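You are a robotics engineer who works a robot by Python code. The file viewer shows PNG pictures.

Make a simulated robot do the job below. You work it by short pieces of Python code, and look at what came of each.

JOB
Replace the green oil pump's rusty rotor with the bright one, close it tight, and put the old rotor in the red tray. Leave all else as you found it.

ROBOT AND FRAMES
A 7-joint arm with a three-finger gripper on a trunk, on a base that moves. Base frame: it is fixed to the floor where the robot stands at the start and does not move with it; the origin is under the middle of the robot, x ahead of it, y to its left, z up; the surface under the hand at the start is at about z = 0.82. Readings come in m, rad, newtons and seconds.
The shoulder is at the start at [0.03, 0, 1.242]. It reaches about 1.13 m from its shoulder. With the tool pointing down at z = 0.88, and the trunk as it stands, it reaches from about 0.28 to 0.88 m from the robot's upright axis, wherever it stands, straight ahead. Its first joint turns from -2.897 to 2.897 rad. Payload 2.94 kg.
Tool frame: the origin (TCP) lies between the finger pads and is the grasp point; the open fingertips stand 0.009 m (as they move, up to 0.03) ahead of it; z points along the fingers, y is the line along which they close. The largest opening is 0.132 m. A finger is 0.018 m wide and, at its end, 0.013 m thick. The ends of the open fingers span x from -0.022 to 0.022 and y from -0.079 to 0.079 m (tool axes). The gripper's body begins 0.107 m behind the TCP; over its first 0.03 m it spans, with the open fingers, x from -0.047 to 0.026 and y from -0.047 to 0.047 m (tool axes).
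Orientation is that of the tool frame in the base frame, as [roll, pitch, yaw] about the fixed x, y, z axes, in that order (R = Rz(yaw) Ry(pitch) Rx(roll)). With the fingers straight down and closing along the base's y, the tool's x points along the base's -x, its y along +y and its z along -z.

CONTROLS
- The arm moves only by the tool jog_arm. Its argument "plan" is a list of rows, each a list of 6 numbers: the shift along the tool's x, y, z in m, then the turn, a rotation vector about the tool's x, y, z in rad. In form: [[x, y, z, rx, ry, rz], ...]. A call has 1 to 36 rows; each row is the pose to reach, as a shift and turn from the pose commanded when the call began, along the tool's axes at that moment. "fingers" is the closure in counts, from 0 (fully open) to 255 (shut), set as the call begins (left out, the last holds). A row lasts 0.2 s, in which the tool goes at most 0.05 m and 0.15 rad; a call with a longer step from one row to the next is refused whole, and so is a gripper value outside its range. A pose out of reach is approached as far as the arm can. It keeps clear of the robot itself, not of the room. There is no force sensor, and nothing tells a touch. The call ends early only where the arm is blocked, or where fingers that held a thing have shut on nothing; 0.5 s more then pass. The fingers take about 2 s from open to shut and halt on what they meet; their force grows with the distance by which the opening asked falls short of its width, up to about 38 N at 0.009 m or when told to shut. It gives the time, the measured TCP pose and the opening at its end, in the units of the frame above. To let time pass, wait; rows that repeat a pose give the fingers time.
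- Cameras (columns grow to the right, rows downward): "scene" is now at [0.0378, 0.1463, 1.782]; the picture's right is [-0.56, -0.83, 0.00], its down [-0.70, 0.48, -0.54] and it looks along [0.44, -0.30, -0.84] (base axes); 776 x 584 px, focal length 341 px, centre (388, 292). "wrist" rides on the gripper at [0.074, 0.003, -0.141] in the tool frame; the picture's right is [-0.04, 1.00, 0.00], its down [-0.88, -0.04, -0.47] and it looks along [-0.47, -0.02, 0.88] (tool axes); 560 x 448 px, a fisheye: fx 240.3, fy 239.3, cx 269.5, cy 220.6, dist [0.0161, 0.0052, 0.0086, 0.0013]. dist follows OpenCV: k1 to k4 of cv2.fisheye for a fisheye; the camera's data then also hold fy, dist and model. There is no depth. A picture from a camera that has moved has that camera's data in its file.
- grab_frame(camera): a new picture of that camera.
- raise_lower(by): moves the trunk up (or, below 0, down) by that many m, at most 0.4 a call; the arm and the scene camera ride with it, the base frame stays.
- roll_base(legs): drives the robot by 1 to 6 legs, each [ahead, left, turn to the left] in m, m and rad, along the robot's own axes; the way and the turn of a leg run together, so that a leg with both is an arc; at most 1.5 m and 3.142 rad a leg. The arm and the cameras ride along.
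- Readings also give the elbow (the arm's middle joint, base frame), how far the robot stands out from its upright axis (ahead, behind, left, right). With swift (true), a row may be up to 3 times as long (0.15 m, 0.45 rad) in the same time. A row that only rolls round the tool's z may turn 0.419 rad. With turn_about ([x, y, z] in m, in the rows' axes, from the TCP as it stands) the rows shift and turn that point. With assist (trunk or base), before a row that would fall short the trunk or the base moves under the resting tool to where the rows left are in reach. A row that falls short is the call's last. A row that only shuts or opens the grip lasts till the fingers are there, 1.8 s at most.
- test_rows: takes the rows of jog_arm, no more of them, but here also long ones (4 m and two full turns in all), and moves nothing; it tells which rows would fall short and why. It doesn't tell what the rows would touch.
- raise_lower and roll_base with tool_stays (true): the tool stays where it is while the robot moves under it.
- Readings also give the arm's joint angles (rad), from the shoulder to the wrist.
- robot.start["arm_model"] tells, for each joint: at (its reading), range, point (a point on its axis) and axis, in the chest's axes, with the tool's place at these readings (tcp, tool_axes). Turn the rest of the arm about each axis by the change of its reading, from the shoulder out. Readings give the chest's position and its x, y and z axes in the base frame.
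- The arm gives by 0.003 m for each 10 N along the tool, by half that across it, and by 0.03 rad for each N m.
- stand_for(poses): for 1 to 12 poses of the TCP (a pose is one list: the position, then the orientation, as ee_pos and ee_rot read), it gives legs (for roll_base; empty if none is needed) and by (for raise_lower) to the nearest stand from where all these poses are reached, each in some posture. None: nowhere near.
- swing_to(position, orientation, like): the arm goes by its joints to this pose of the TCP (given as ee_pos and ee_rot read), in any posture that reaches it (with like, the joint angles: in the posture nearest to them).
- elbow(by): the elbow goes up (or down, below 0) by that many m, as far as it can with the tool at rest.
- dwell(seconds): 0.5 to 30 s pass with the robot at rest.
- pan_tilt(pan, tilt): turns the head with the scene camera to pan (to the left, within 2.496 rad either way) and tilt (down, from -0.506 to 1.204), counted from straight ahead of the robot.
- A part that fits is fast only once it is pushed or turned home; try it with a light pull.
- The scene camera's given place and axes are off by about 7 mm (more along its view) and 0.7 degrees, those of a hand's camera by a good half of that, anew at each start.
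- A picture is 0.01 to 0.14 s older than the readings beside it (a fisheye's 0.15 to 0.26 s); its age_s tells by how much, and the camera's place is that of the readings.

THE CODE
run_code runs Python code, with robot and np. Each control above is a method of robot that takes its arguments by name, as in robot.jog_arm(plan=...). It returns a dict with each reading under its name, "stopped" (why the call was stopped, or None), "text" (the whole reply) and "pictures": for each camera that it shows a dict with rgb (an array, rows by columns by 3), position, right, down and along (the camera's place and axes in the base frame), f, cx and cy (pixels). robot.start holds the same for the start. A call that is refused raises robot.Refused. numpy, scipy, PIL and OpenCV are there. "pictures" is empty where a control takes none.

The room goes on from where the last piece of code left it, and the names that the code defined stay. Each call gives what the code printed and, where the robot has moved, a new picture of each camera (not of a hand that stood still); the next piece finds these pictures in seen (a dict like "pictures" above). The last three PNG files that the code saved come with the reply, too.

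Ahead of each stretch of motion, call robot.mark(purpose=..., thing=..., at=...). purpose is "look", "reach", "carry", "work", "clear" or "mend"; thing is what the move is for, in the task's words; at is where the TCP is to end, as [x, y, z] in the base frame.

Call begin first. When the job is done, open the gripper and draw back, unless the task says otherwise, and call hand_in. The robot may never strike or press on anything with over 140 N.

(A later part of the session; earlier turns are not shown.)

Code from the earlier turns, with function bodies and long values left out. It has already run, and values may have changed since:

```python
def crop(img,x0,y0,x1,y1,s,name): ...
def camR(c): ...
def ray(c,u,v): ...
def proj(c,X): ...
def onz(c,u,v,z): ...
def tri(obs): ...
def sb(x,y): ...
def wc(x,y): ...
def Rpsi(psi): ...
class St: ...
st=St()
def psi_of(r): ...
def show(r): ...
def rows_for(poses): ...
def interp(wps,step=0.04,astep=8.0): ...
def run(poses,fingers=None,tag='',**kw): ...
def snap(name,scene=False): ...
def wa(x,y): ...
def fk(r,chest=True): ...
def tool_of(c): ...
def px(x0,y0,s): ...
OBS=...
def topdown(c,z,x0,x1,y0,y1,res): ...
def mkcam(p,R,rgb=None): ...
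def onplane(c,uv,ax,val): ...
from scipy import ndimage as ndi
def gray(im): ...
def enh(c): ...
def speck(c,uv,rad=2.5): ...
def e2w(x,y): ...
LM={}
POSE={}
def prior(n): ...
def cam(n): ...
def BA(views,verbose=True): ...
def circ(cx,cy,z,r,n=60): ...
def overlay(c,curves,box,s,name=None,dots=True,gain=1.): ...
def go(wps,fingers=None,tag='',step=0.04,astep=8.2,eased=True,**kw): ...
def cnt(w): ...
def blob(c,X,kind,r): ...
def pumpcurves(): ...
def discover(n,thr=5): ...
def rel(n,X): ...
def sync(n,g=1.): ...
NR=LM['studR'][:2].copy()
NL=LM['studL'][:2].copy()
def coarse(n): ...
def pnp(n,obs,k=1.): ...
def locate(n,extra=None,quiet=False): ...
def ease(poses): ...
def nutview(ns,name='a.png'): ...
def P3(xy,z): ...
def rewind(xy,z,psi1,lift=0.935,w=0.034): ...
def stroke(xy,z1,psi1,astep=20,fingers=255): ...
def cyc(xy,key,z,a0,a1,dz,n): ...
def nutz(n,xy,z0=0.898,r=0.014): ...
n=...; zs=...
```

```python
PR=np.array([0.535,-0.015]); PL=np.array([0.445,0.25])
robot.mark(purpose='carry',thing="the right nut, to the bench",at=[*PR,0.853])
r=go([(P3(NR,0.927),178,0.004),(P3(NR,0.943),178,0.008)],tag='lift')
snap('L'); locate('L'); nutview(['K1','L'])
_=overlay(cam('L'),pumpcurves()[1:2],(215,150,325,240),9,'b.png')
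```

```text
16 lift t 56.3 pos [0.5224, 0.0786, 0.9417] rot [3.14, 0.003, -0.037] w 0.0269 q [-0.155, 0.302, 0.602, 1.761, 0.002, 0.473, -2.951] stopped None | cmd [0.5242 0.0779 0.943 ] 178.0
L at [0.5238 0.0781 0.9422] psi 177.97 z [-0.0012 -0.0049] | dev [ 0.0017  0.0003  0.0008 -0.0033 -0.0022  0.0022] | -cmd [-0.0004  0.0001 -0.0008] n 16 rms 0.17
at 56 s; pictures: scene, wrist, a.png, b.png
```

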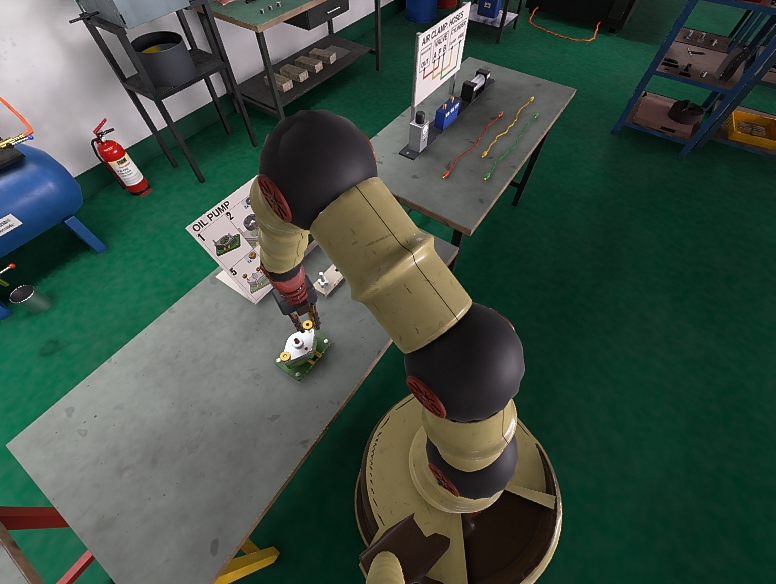

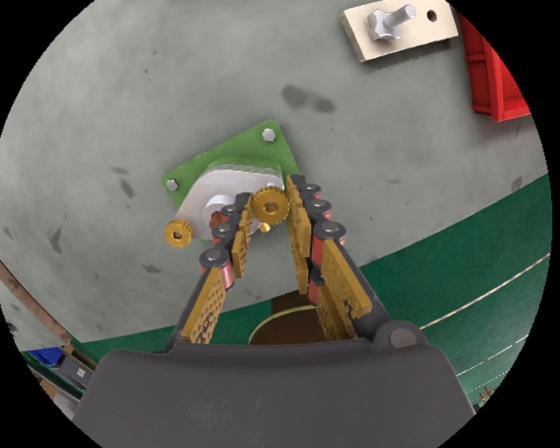

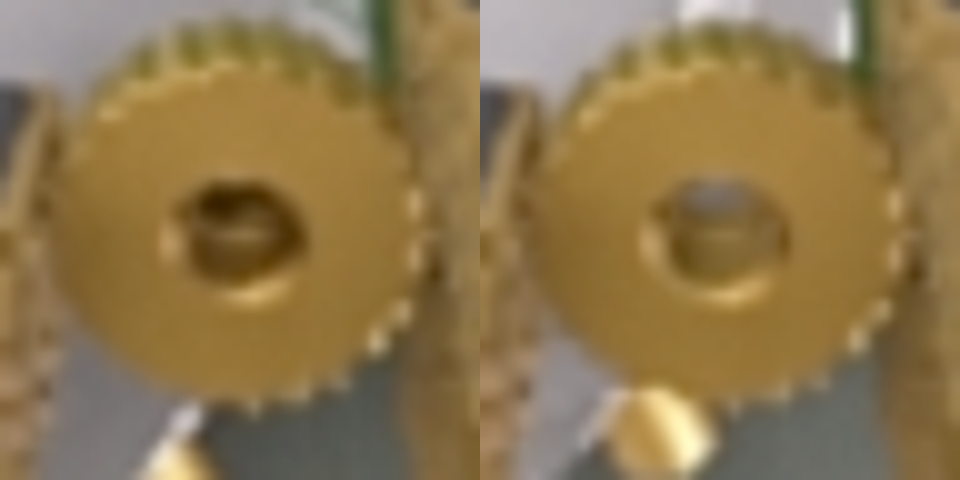

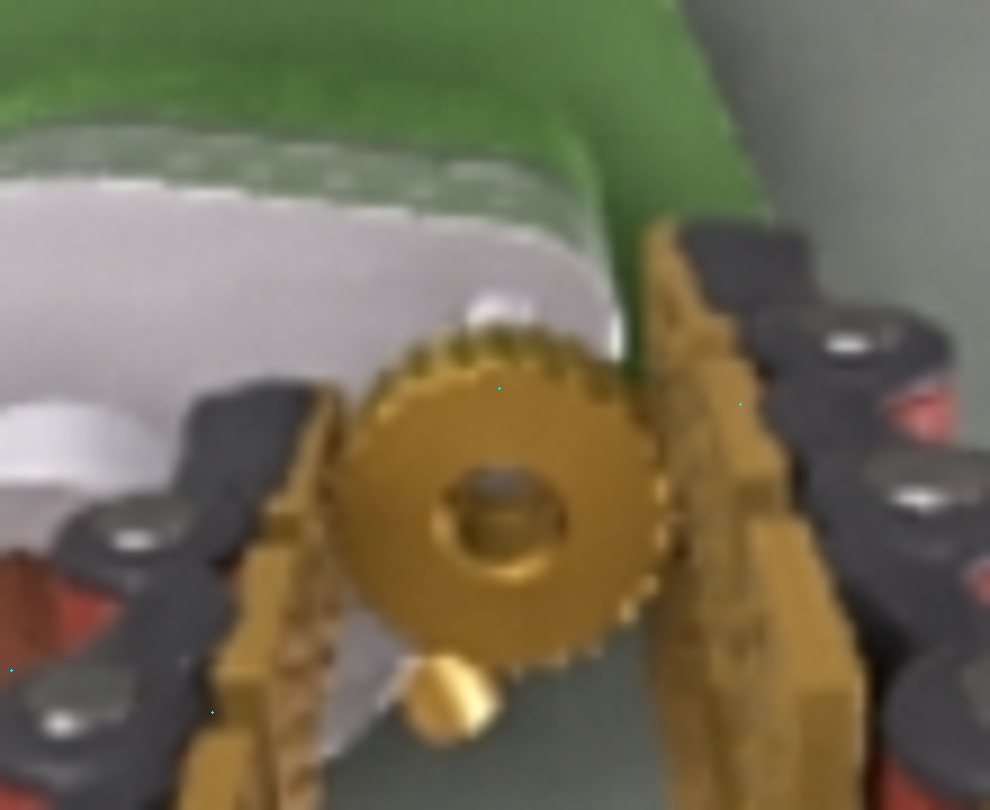

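```python
r=go([(P3([0.531,0.02],0.94),162),(P3(PR,0.90),146),(P3(PR,0.865),130,0.02),(P3(PR,0.853),130,0.006)],tag='placeR')
snap('M'); locate('M'); nutview(['L','M'])
_=overlay(cam('M'),pumpcurves(),(60,150,330,360),4,'b.png')
```

```text
17 placeR t 58.4 pos [0.5344, -0.0141, 0.8513] rot [3.14, 0.001, -0.867] w 0.0269 q [0.031, 0.469, 0.668, 1.662, 0.003, 0.34, -2.309] stopped None | cmd [ 0.535 -0.015  0.853] 130.0
M at [ 0.5342 -0.0159  0.8529] psi 130.43 z [-0.0038 -0.0027] | dev [ 0.0006 -0.0013  0.0018 -0.0029  0.0008  0.0019] | -cmd [-0.0008 -0.0009 -0.0001] n 10 rms 0.2
at 58 s; pictures: scene, wrist, a.png, b.png
```

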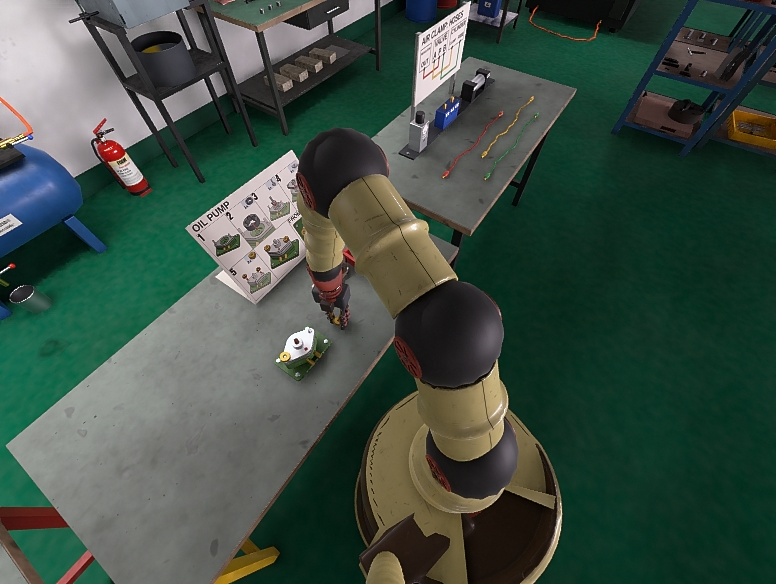

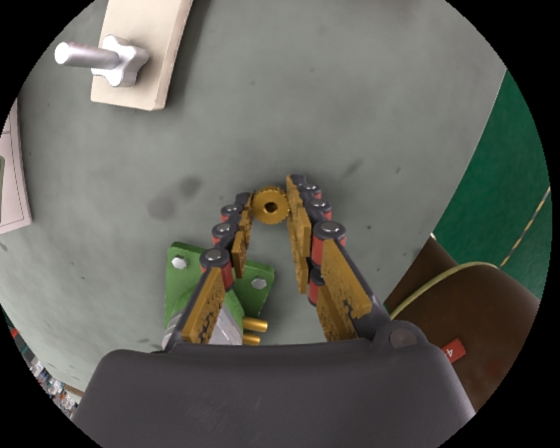

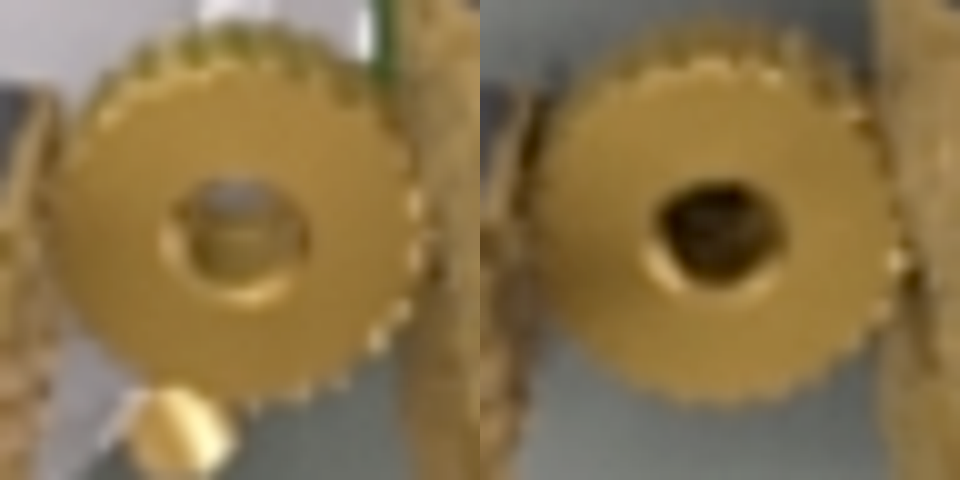

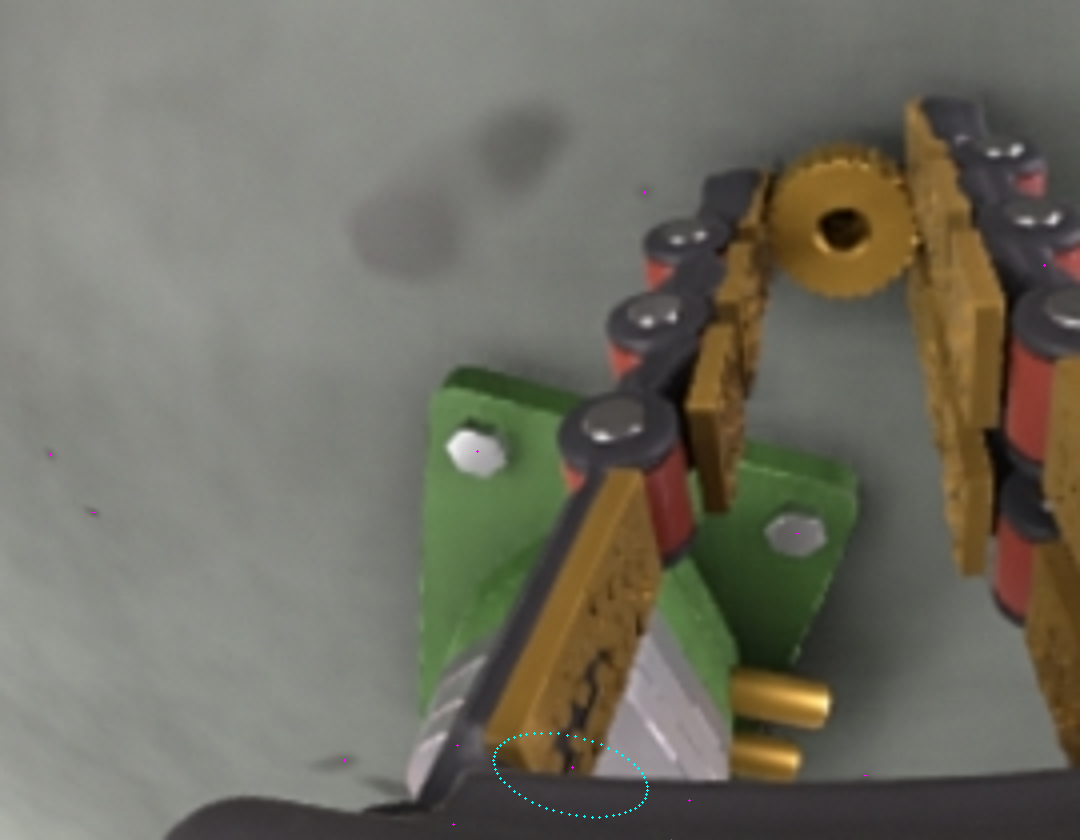

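```python
robot.mark(purpose='clear',thing="the right nut",at=[*PR,0.875])
r=run([(st.p.copy(),st.psi),(P3(PR,0.875),128)],fingers=cnt(0.034),tag='release')
robot.mark(purpose='reach',thing="the pump cover's left nut",at=[*NL,0.915])
r=go([(P3([0.53,0.0],0.955),56),(P3(NL,0.955),-84),(P3(NL,0.94),-106)],astep=24,swift=True,tag='toL')
snap('N'); locate('N'); print(rel('N',LM['studL']))
_=overlay(cam('N'),pumpcurves(),(215,150,365,290),7,'b.png')
```

```text
18 release t 60.0 pos [0.5319, -0.0139, 0.8741] rot [3.138, 0.001, -0.912] w 0.0343 q [0.03, 0.426, 0.654, 1.688, -0.003, 0.372, -2.257] stopped None | cmd [ 0.535 -0.015  0.875] 128
19 toL t 62.9 pos [0.4881, 0.1709, 0.9388] rot [3.141, -0.002, 1.292] w 0.0343 q [-0.356, 0.276, 0.635, 1.773, 0.002, 0.454, 2.203] stopped None | cmd [0.4893 0.1694 0.94  ] -106.0
N at [0.4894 0.1712 0.9383] psi -105.83 z [ 0.0007 -0.0016] | dev [ 0.0008  0.0005 -0.0005 -0.0023 -0.0003  0.0026] | -cmd [ 0.0001  0.0019 -0.0017] n 13 rms 0.11
[-0.0018  0.0004  0.044 ]
at 63 s; pictures: scene, wrist, b.png
```

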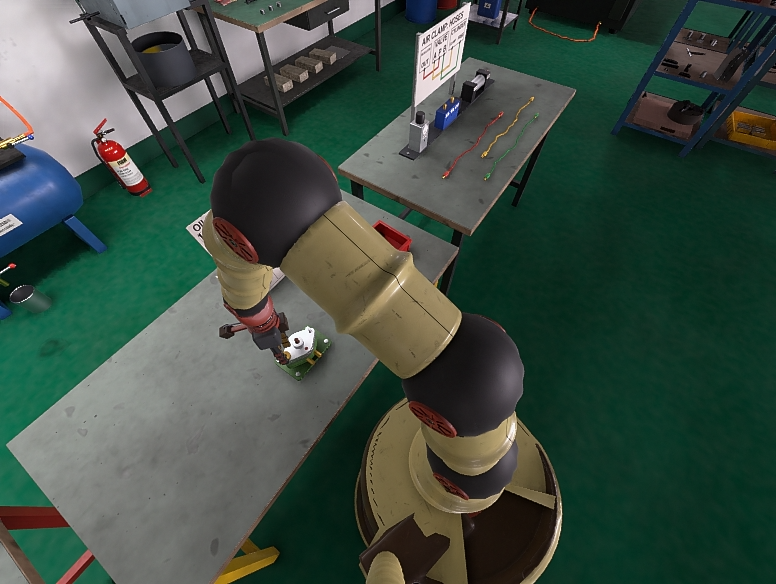

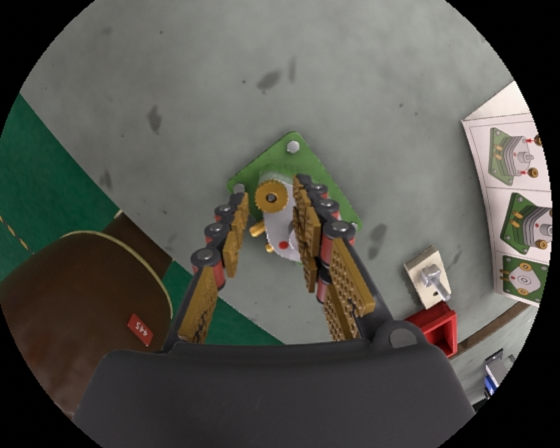

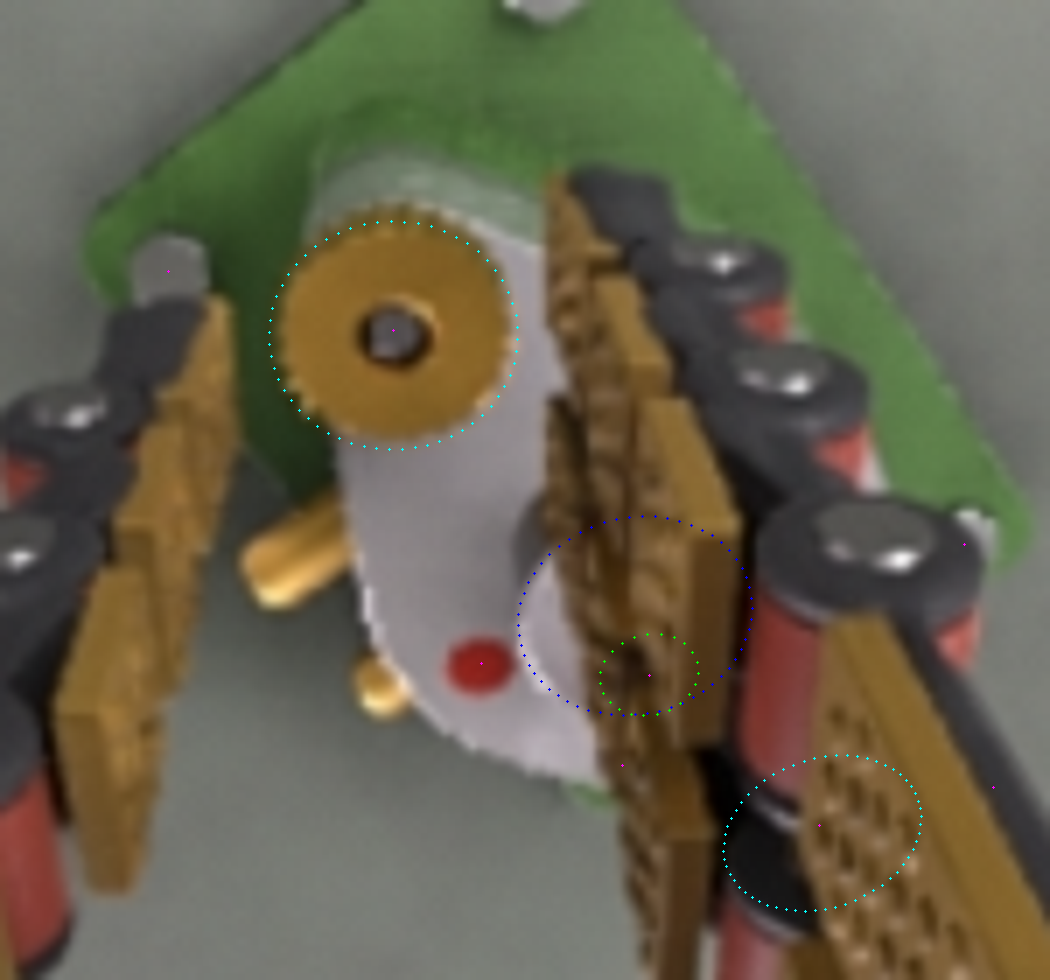

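```python
sync('N',0.85)
r=go([(P3(NL,0.915),-106)],step=0.0118,tag='downL')
snap('Oa'); locate('Oa'); e=rel('Oa',LM['studL']); print(e,nutz('Oa',NL,0.896))
if np.abs(e[:2]).max()<0.002:
    robot.mark(purpose='work',thing="unscrew the left nut",at=[*NL,0.922])
    r=stroke(NL,0.9165,150,astep=18)
    snap('O'); locate('O'); print(rel('O',LM['studL']),nutz('O',NL,0.897))
    nutview(['Oa','O'])
```

```text
20 downL t 64.2 pos [0.4878, 0.168, 0.9137] rot [3.141, -0.001, 1.293] w 0.0343 q [-0.351, 0.314, 0.656, 1.756, 0.003, 0.41, 2.194] stopped None | cmd [0.4893 0.1694 0.915 ] -106.0
Oa at [0.488  0.1675 0.9155] psi -105.74 z [0.0021 0.001 ] | dev [ 0.0002 -0.0004  0.0018  0.0014 -0.0009  0.0029] | -cmd [-0.0013 -0.0018  0.0005] n 14 rms 0.26
[0.0021 0.0007 0.0211] (0.8954, 29)
at 64 s; pictures: scene, wrist
```

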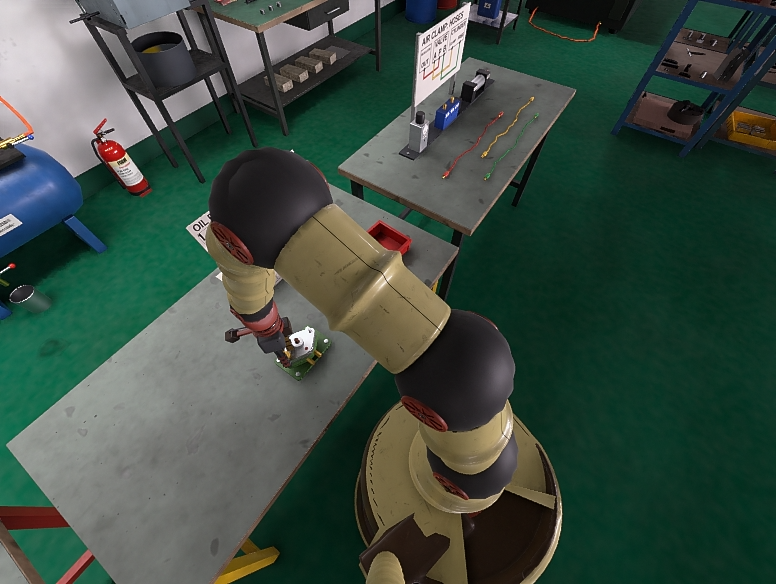

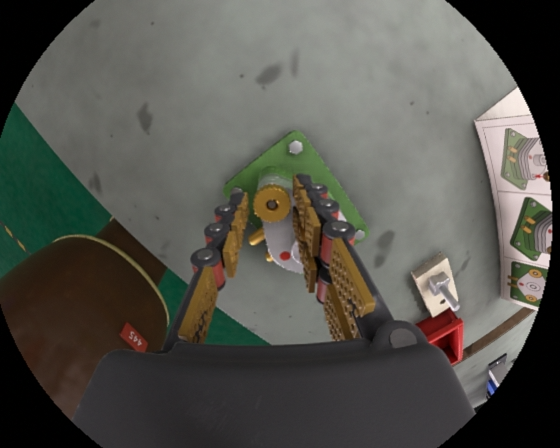

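```python
sync('Oa',0.6)
def stroke(xy,z0,z1,psi1,astep=20,fingers=255,lead=1):
    p=st.p; st.p=P3(xy,z0); ps=[(st.p.copy(),st.psi)]*lead+ease(interp([(P3(xy,z1),psi1)],astep=astep)); st.p=p
    return run(ps,fingers=fingers,tag='stroke')
robot.mark(purpose='work',thing="unscrew the left nut",at=[*NL,0.922])
r=stroke(NL,0.915,0.9162,150,astep=18,lead=3)
snap('O'); locate('O'); print(rel('O',LM['studL']),nutz('O',NL,0.897))
nutview(['Oa','O'])
_=overlay(cam('O'),pumpcurves(),(215,80,365,240),6,'b.png')
```

```text
21 stroke t 68.6 pos [0.4888, 0.1715, 0.9148] rot [-3.138, 0.003, -0.525] w 0.0269 q [-0.349, 0.346, 0.595, 1.796, 0.019, 0.398, -2.285] stopped None | cmd [0.4893 0.1694 0.9162] 150.0
O at [0.4888 0.1696 0.9158] psi 149.98 z [0.0014 0.0025] | dev [ 0.0006 -0.0012  0.0007 -0.0021 -0.0023  0.0018] | -cmd [-0.0005  0.0002 -0.0004] n 15 rms 0.21
[0.0005 0.     0.0215] (0.8962, 29)
at 69 s; pictures: scene, wrist, a.png, b.png
```

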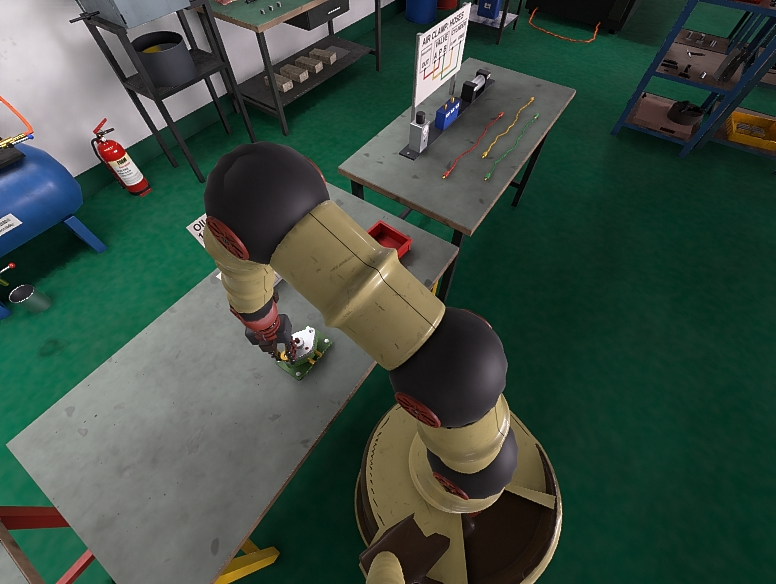

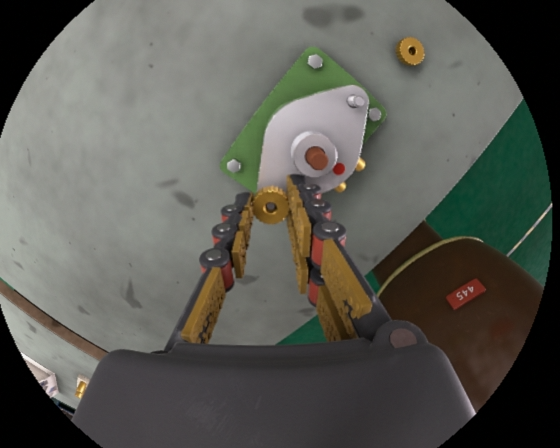

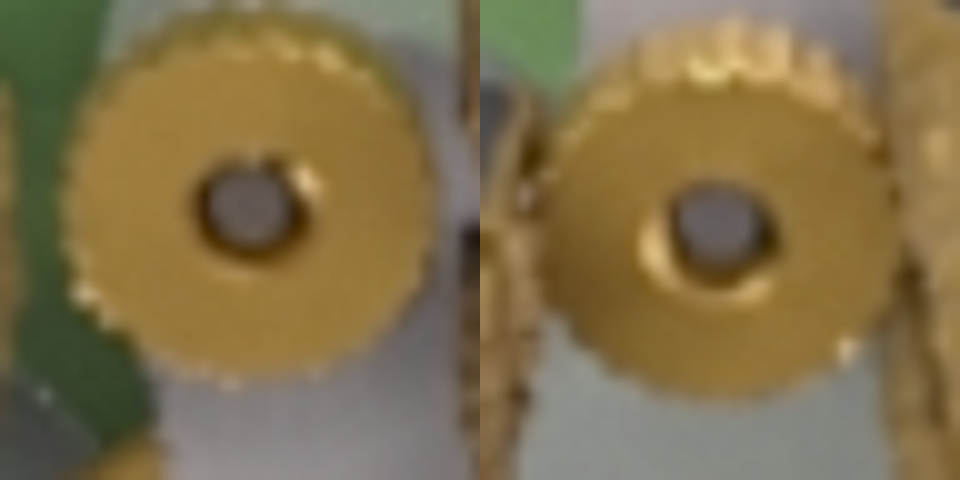

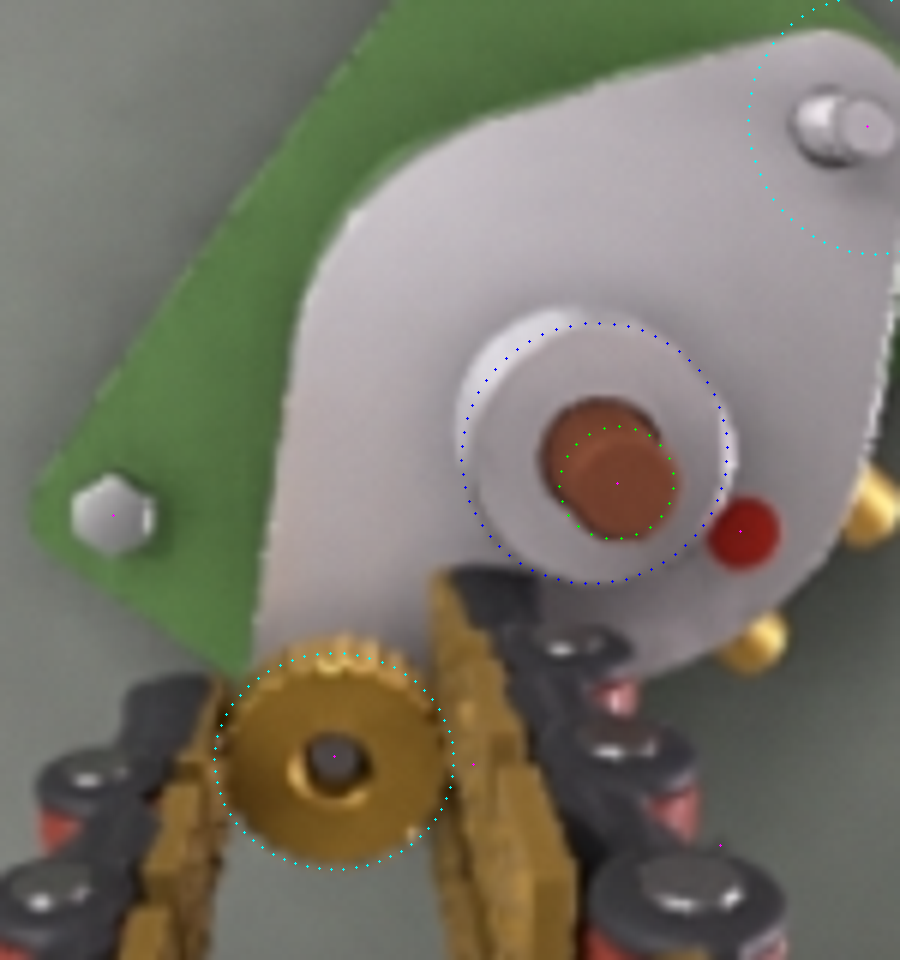

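```python
def flatback(psi1,w=0.0335):
    ps=[(st.p.copy(),st.psi)]+interp([(st.p.copy(),psi1-4*np.sign(psi1-st.psi))],astep=23.5)+[(st.p.copy(),psi1)]
    return run(ps,fingers=cnt(w),tag='back')
zs=0.9162;zprev=0.8962
for i in range(5):
    n='P%d'%i
    r=flatback(-106)
    if r['stopped']: break
    snap(n+'a'); locate(n+'a',quiet=True); print(rel(n+'a',LM['studL']),nutz(n+'a',NL,zprev))
    dz=0.0009 if i<4 else 0.003
    r=stroke(NL,zs,zs+dz,150); zs+=dz
    snap(n); locate(n); z1=nutz(n,NL,zprev+0.001)[0]; print('>>',rel(n,LM['studL']),z1)
    d=z1-zprev; zprev=z1
    if r['stopped'] or d<0.0004 or d>0.0018: break
nutview(['O',n])
```

```text
22 back t 72.2 pos [0.4878, 0.1699, 0.9158] rot [-3.141, -0.001, 1.287] w 0.0332 q [-0.353, 0.333, 0.616, 1.78, 0.002, 0.408, 2.204] stopped None | cmd [0.4893 0.1694 0.9162] -106
[0.0014 0.0003 0.0225] (0.8964, 29)
23 stroke t 76.6 pos [0.4875, 0.1722, 0.9174] rot [-3.138, 0.004, -0.528] w 0.0268 q [-0.351, 0.321, 0.634, 1.768, 0.017, 0.414, -2.279] stopped None | cmd [0.4893 0.1694 0.9171] 150.0
P0 at [0.4882 0.1699 0.9181] psi 149.73 z [0.     0.0015] | dev [ 0.0006 -0.0015  0.0005 -0.003  -0.0017 -0.0005] | -cmd [-0.0011  0.0006  0.001 ] n 14 rms 0.19
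>> [ 0.0013 -0.      0.0238] 0.8968
24 back t 80.6 pos [0.488, 0.1673, 0.9175] rot [3.136, -0.002, 1.292] w 0.0339 q [-0.351, 0.335, 0.606, 1.792, -0.002, 0.4, 2.203] stopped None | cmd [0.4893 0.1694 0.9171] -106
[0.0025 0.0005 0.0232] (0.8979, 29)
25 stroke t 85.0 pos [0.4885, 0.1718, 0.9176] rot [-3.137, 0.011, -0.526] w 0.0271 q [-0.344, 0.326, 0.625, 1.773, 0.04, 0.415, -2.309] stopped None | cmd [0.4893 0.1694 0.918 ] 150.0
P1 at [0.4875 0.1701 0.9179] psi 149.83 z [-0.0082  0.0071] | dev [ 0.     -0.0011 -0.     -0.0029 -0.0008 -0.0011] | -cmd [-0.0018  0.0007 -0.0001] n 14 rms 0.28
>> [ 0.0022 -0.0003  0.0235] 0.8978
26 back t 88.5 pos [0.4874, 0.1678, 0.9181] rot [-3.135, 0.004, 1.291] w 0.0335 q [-0.351, 0.34, 0.606, 1.784, 0.002, 0.414, 2.199] stopped None | cmd [0.4893 0.1694 0.918 ] -106
[ 0.0019 -0.0004  0.0235] (0.8982, 29)
27 stroke t 92.9 pos [0.486, 0.1707, 0.9183] rot [-3.136, 0.01, -0.517] w 0.027 q [-0.346, 0.323, 0.63, 1.772, 0.035, 0.415, -2.311] stopped None | cmd [0.4893 0.1694 0.9189] 150.0
P2 at [0.4872 0.1702 0.9185] psi 150.03 z [-0.0014  0.0044] | dev [ 0.0006 -0.0009 -0.0002 -0.0046 -0.0058 -0.0056] | -cmd [-0.002   0.0009 -0.0004] n 14 rms 0.25
>> [ 0.0023 -0.0002  0.0242] 0.8988
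28 back t 97.7 pos [0.4873, 0.1706, 0.9201] rot [3.138, 0.0, 1.291] w 0.0335 q [-0.354, 0.34, 0.592, 1.801, -0.002, 0.401, 2.206] stopped None | cmd [0.4893 0.1694 0.9189] -106
[0.0018 0.0003 0.0241] (0.8992, 29)
29 stroke t 101.8 pos [0.4882, 0.1702, 0.9197] rot [-3.139, 0.003, -0.532] w 0.0265 q [-0.349, 0.33, 0.611, 1.784, 0.019, 0.412, -2.279] stopped None | cmd [0.4893 0.1694 0.9198] 150.0
P3 at [0.4889 0.1697 0.9196] psi 149.09 z [-0.002   0.0016] | dev [ 0.0007 -0.0014 -0.0003 -0.0027  0.     -0.0076] | -cmd [-0.0004  0.0003 -0.0002] n 15 rms 0.19
>> [0.0006 0.0001 0.0253] 0.8994
30 back t 105.3 pos [0.4876, 0.1692, 0.9211] rot [-3.139, 0.004, 1.288] w 0.0331 q [-0.353, 0.33, 0.611, 1.784, 0.0, 0.417, 2.206] stopped None | cmd [0.4893 0.1694 0.9198] -106
[0.0017 0.0011 0.0269] (0.8998, 29)
31 stroke t 109.5 pos [0.489, 0.1711, 0.9229] rot [-3.137, 0.008, -0.525] w 0.0267 q [-0.347, 0.314, 0.63, 1.773, 0.024, 0.421, -2.293] stopped None | cmd [0.4893 0.1694 0.9228] 150.0
P4 at [0.4884 0.1694 0.923 ] psi 149.98 z [0.0007 0.0013] | dev [ 0.0001 -0.0015  0.0002 -0.0062 -0.0063 -0.0001] | -cmd [-0.0009  0.      0.0002] n 15 rms 0.2
>> [ 0.0008 -0.0004  0.0287] 0.9002
at 110 s; pictures: scene, wrist, a.png
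```

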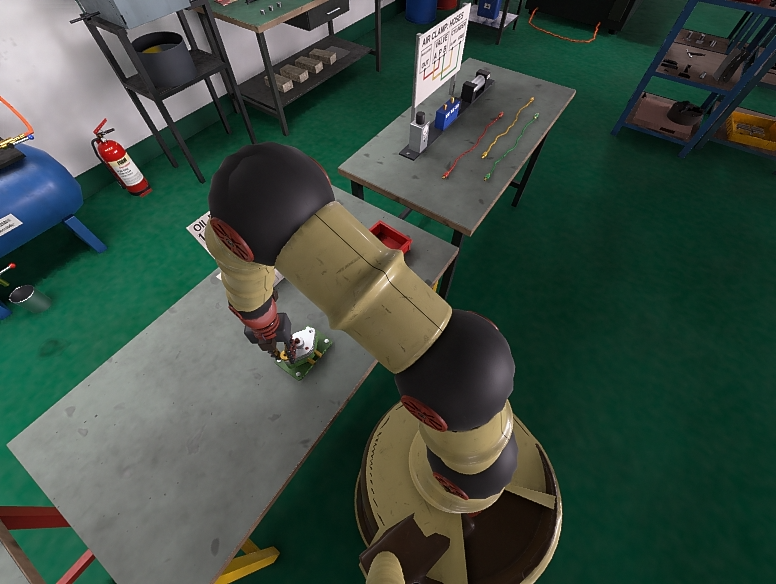

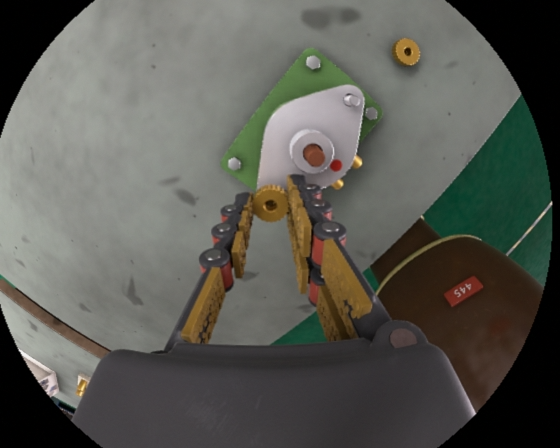

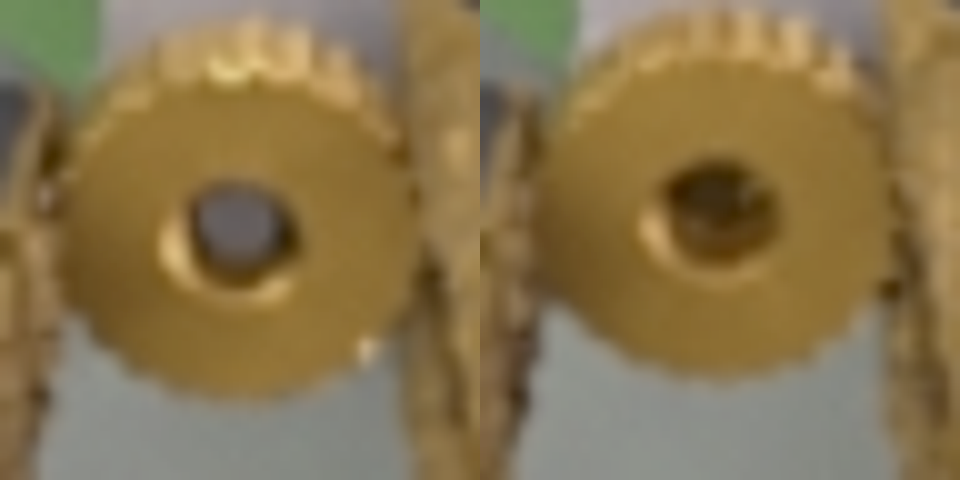

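```python
robot.mark(purpose='carry',thing="the left nut, to the bench",at=[*PL,0.854])
r=go([(P3(NL,0.927),150,0.004)],tag='lift')
snap('Q'); locate('Q'); z=nutz('Q',NL,0.904); print(z); nutview(['P4a','P4','Q'])
```

```text
32 lift t 110.4 pos [0.4877, 0.17, 0.9246] rot [-3.137, 0.008, -0.525] w 0.0267 q [-0.346, 0.305, 0.628, 1.777, 0.024, 0.424, -2.295] stopped None | cmd [0.4893 0.1694 0.927 ] 150.0
Q at [0.4886 0.1691 0.9258] psi 150.1 z [-0.0031  0.0042] | dev [ 0.0005 -0.0011  0.0004 -0.0035 -0.0026  0.0032] | -cmd [-0.0007 -0.0003 -0.0012] n 15 rms 0.17
(0.9027, 29)
at 110 s; pictures: scene, wrist, a.png
```

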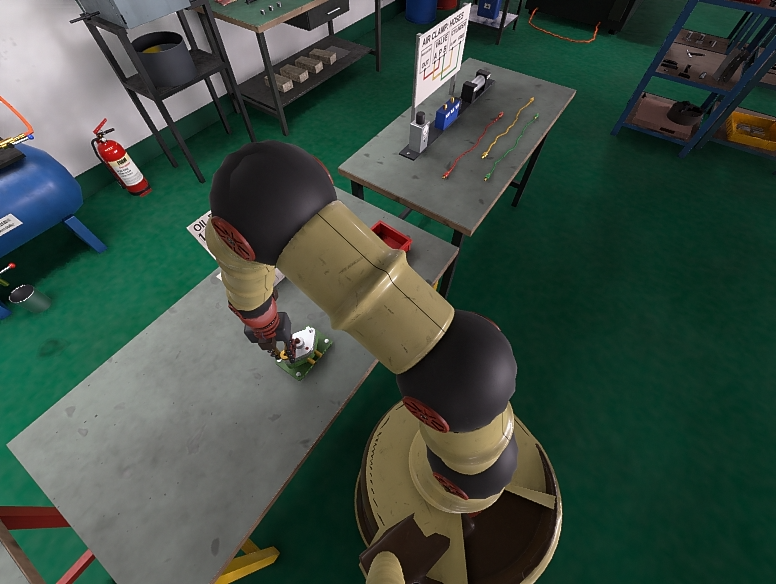

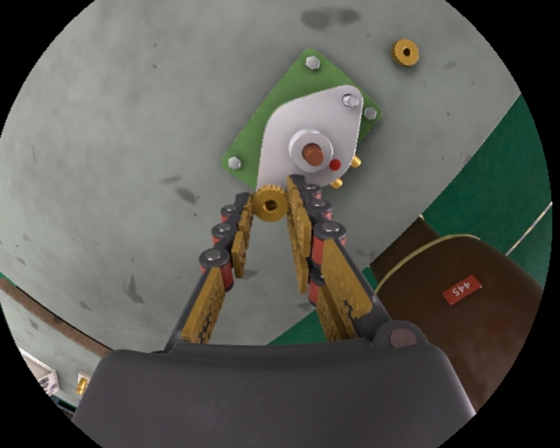

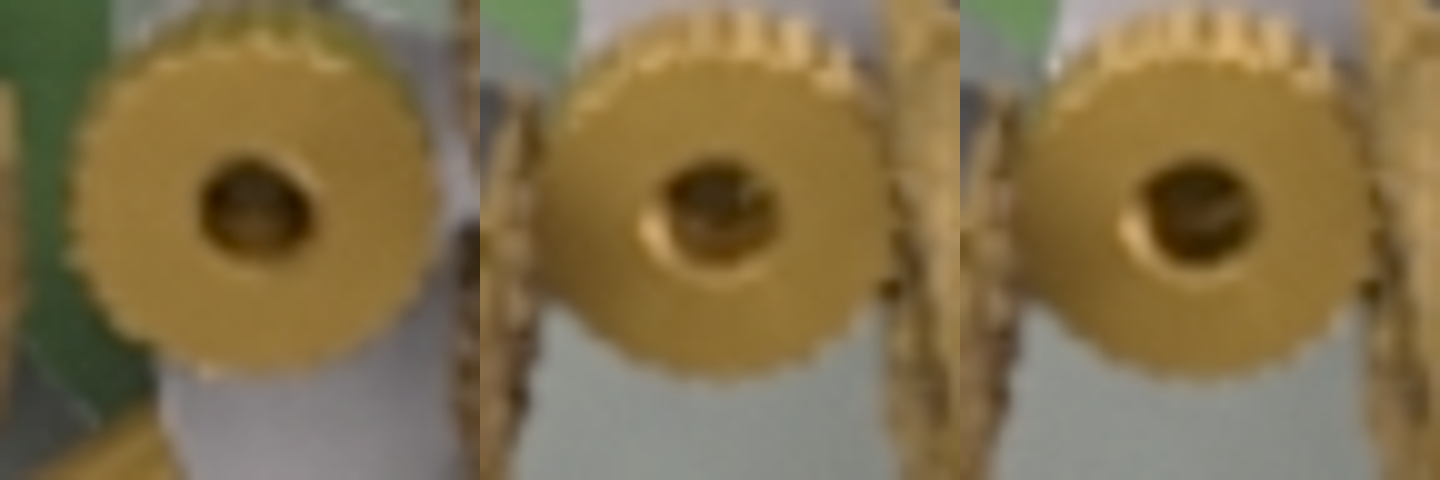

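```python
r=go([(P3(NL,0.945),150,0.009),(P3([0.462,0.22],0.942),134,0.03),(P3(PL,0.905),118),(P3(PL,0.867),102,0.02),(P3(PL,0.8556),102,0.006)],tag='placeL')
snap('R'); locate('R'); nutview(['Q','R'])
fo=px(215,80,6)
for k,uv in dict(studR=fo(868,127),bFL=fo(114,514),shaft=fo(620,485)).items(): OBS[k]['O']=uv
for n in ['N','O','M','R']: print(discover(n,4))
for n in ['0','A','C','N','O','M','R','L']: locate(n,quiet=True)
D=BA(['0','A','B','C','N','O','M','R','L'])
```

```text
33 placeL t 113.0 pos [0.4451, 0.2503, 0.8556] rot [-3.138, 0.0, -1.364] w 0.0267 q [-0.543, 0.426, 0.693, 1.712, -0.003, 0.302, -1.232] stopped None | cmd [0.445  0.25   0.8556] 102.0
R at [0.4458 0.2476 0.8555] psi 101.9 z [ 0.0027 -0.0036] | dev [ 0.0014 -0.0028 -0.0003 -0.0045 -0.      0.0004] | -cmd [ 0.0008 -0.0024 -0.0001] n 10 rms 0.29
[('t31', [0.741, 0.267], np.float32(4.6)), ('t32', [0.334, 0.125], np.float32(4.6))]
[('t33', [0.752, 0.322], np.float32(5.2)), ('t34', [0.718, 0.422], np.float32(7.4))]
[('t35', [0.573, -0.111], np.float32(4.6)), ('t36', [0.4, -0.081], np.float32(4.2)), ('t37', [0.708, 0.431], np.float32(5.5))]
[('t38', [0.321, 0.112], np.float32(5.6))]
cost 52.7 mount [ 0.0004 -0.0008  0.0013  0.003   0.0029 -0.0039] tipz 0.0292
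0 [ 0.462  -0.2698  1.0339] dev [-0.0012  0.0004  0.0001 -0.0008  0.0014  0.0008] z [-0.0009  0.0009] n 22 rms 0.18 bNR [0.5 0.1]
A [ 0.5006 -0.0167  1.0137] dev [-0.0002  0.0006 -0.0009 -0.0018  0.0014  0.0011] z [-0.0005 -0.0036] n 23 rms 0.13 bNL [-0.4 -0.1]
B [0.5251 0.0647 0.9722] dev [-0.0011 -0.0019 -0.0001 -0.0011  0.0011  0.0231] z [-0.0063 -0.0029] n 22 rms 0.13 newtop [-0.   0.5]
C [0.5263 0.0788 0.9461] dev [ 0.0001 -0.0002 -0.0001  0.0001 -0.0002 -0.0016] z [ 0.0021 -0.005 ] n 23 rms 0.11 newtop [-0.3 -0.2]
N [0.4889 0.1719 0.9382] dev [ 0.0003  0.0011 -0.0007 -0.0023  0.0017  0.0014] z [-0.0013 -0.0016] n 15 rms 0.06 s7 [0.2 0.1]
O [0.4881 0.1704 0.9156] dev [-0.0001 -0.0004  0.0005 -0.0004 -0.0004  0.0004] z [-0.0005  0.0042] n 22 rms 0.11 bFL [-0.   0.3]
M [ 0.5333 -0.0152  0.8522] dev [-0.0003 -0.0006  0.0011 -0.0013  0.0008  0.0008] z [-0.0038 -0.0011] n 14 rms 0.11 t30 [0.2 0.3]
R [0.445  0.2488 0.8553] dev [ 0.0007 -0.0016 -0.0005 -0.0032  0.0013 -0.0005] z [ 0.0014 -0.0024] n 15 rms 0.09 t30 [0.2 0.1]
L [0.523  0.0785 0.9418] dev [ 0.0009  0.0007  0.0004 -0.0014 -0.0007  0.0009] z [-0.0027 -0.003 ] n 18 rms 0.09 t29 [-0.3 -0.1]
finger rms 0.5073593899220831
studR [0.5235 0.0786 0.8942]
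studL [0.4886 0.1701 0.8942]
shaft [0.5062 0.1246 0.9114]
dot [0.4829 0.1124 0.8811]
bNR [0.4946 0.0502 0.832 ]
bNL [0.4505 0.1661 0.832 ]
bFR [0.5638 0.0769 0.832 ]
hole [ 0.7028 -0.1088  0.835 ]
s1 [0.654  0.2057 0.8181]
bFL [0.5196 0.1924 0.832 ]
newtop [ 0.6773 -0.0434  0.8953]
at 113 s; pictures: scene, wrist, a.png
```

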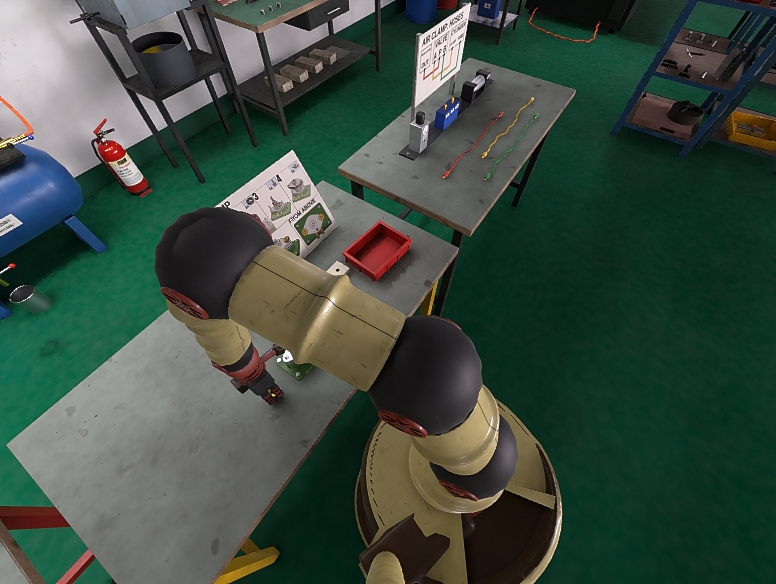

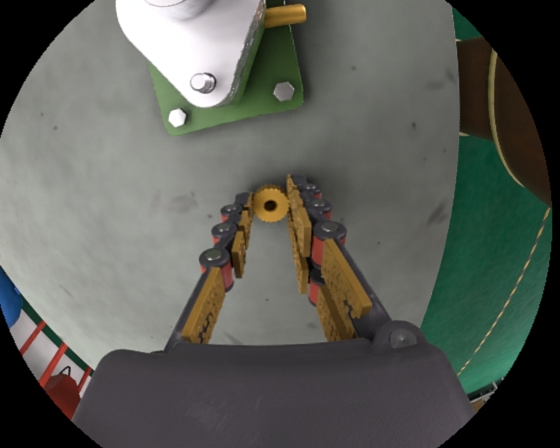

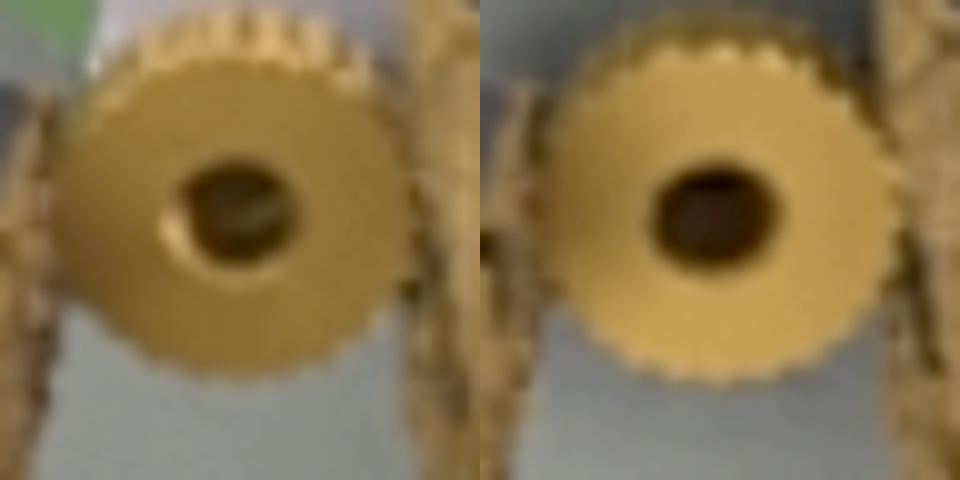

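```python
NR=LM['studR'][:2].copy(); NL=LM['studL'][:2].copy(); SH=(NR+NL)/2; PA=np.degrees(np.arctan2(*(NL-NR)[::-1])); print(SH,LM['shaft'],PA,np.linalg.norm(NL-NR))
st.p+=[-0.0007,0.0,0]
robot.mark(purpose='clear',thing="the left nut",at=[*PL,0.875])
r=run([(st.p.copy(),st.psi),(P3(st.p,0.875),102)],fingers=cnt(0.04),tag='release')
robot.mark(purpose='reach',thing="the pump's cover",at=[*SH,0.915])
r=go([(P3([0.45,0.24],0.955),105),(P3([0.495,0.148],0.965),110),(P3(SH,0.95),PA)],tag='toCover')
snap('S'); locate('S'); print(rel('S',LM['shaft']))
_=overlay(cam('S'),pumpcurves(),(200,110,340,280),6,'b.png')
```

```text
[0.506  0.1243] [0.5062 0.1246 0.9114] 110.89584483440366 0.09800118569362833
34 release t 115.1 pos [0.4447, 0.2489, 0.8754] rot [-3.14, -0.001, -1.364] w 0.0395 q [-0.543, 0.389, 0.677, 1.733, -0.005, 0.335, -1.232] stopped None | cmd [0.4443 0.25   0.875 ] 102
35 toCover t 117.3 pos [0.5058, 0.1245, 0.9515] rot [-3.137, -0.001, -1.209] w 0.0395 q [-0.253, 0.265, 0.614, 1.782, 0.0, 0.469, -1.679] stopped None | cmd [0.506  0.1243 0.95  ] 110.9
S at [0.5052 0.1233 0.9514] psi 110.69 z [ 0.0033 -0.0009] | dev [-0.0005 -0.0009 -0.0001 -0.0006  0.0004  0.0002] | -cmd [-0.0008 -0.0011  0.0014] n 20 rms 0.13
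[-0.001  -0.0013  0.04  ]
at 117 s; pictures: scene, wrist, b.png
```

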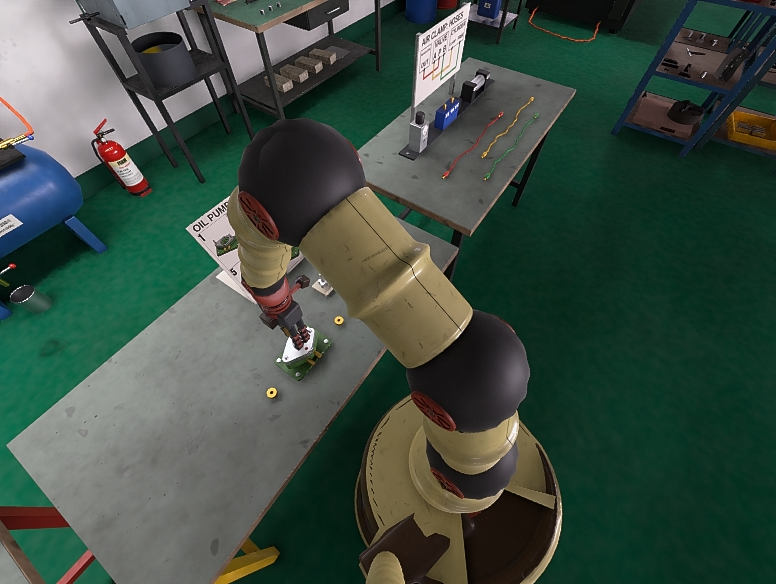

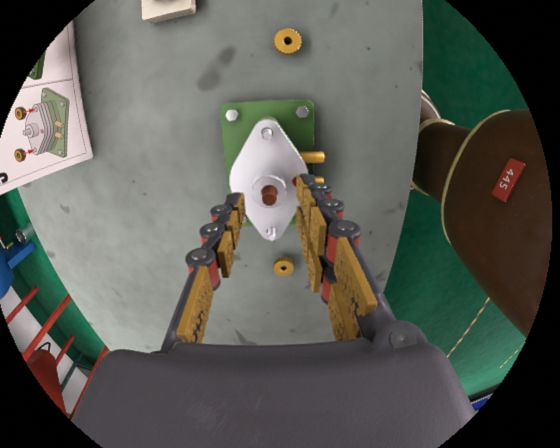

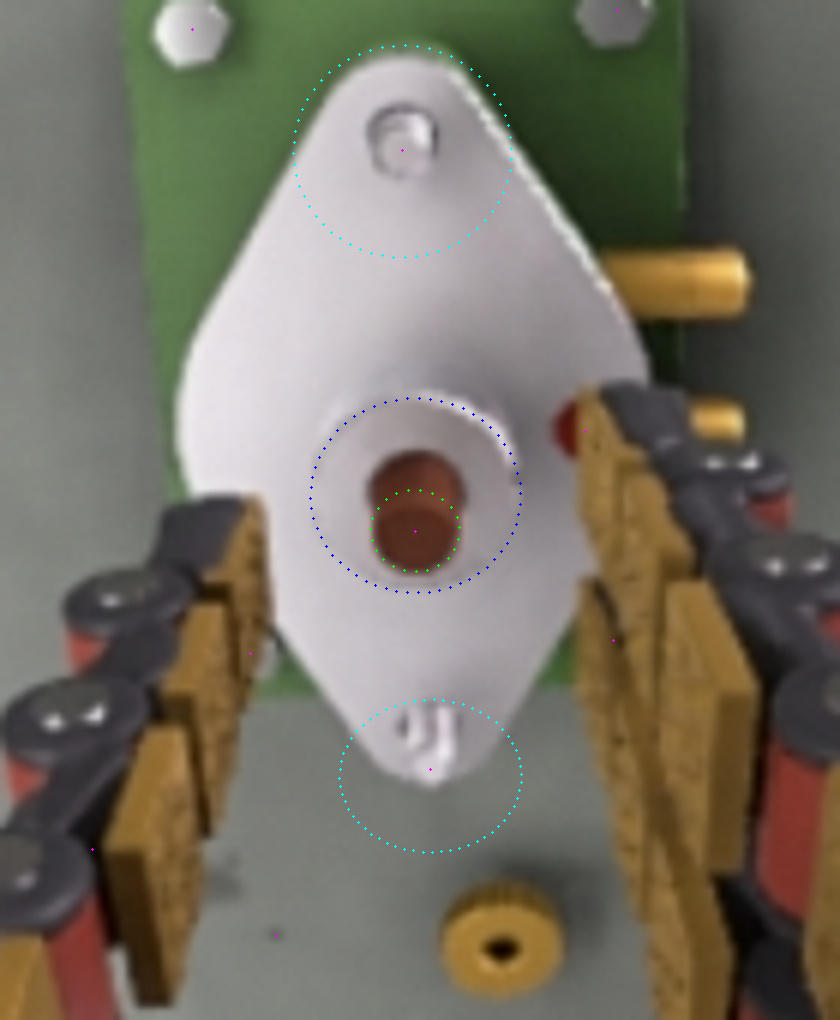

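```python
sync('S',0.6)
r=go([(P3(SH,0.915),PA)],step=0.0118,tag='down')
snap('Ta'); locate('Ta'); print(rel('Ta',P3(SH,0.89)))
sync('Ta',0.6)
r=run([(P3(SH,0.915),PA)]*4,fingers=255,tag='grip')
snap('T'); locate('T'); print(rel('T',P3(SH,0.89)))
_=overlay(cam('T'),pumpcurves()[1:],(200,110,340,280),6,'b.png')
```

```text
36 down t 118.6 pos [0.5067, 0.1251, 0.9149] rot [-3.141, -0.001, -1.204] w 0.0395 q [-0.255, 0.349, 0.609, 1.773, -0.003, 0.405, -1.677] stopped None | cmd [0.506  0.1243 0.915 ] 110.9
Ta at [0.5051 0.1241 0.9161] psi 110.93 z [-0.001  -0.0046] | dev [-0.0013 -0.0005  0.0016 -0.0027  0.0016 -0.0009] | -cmd [-0.0009 -0.0003  0.0011] n 22 rms 0.21
[-0.     -0.001   0.0261]
37 grip t 120.3 pos [0.507, 0.1257, 0.9149] rot [3.14, -0.003, -1.204] w 0.0297 q [-0.257, 0.353, 0.609, 1.77, -0.005, 0.407, -1.674] stopped None | cmd [0.506  0.1243 0.915 ] 110.9
T at [0.5062 0.1251 0.9142] psi 110.89 z [-0.0013 -0.0051] | dev [-0.0003 -0.0005  0.0001 -0.0023  0.0012 -0.0003] | -cmd [ 0.0002  0.0007 -0.0008] n 20 rms 0.13
[0.0005 0.0003 0.0242]
at 120 s; pictures: scene, wrist, b.png
```

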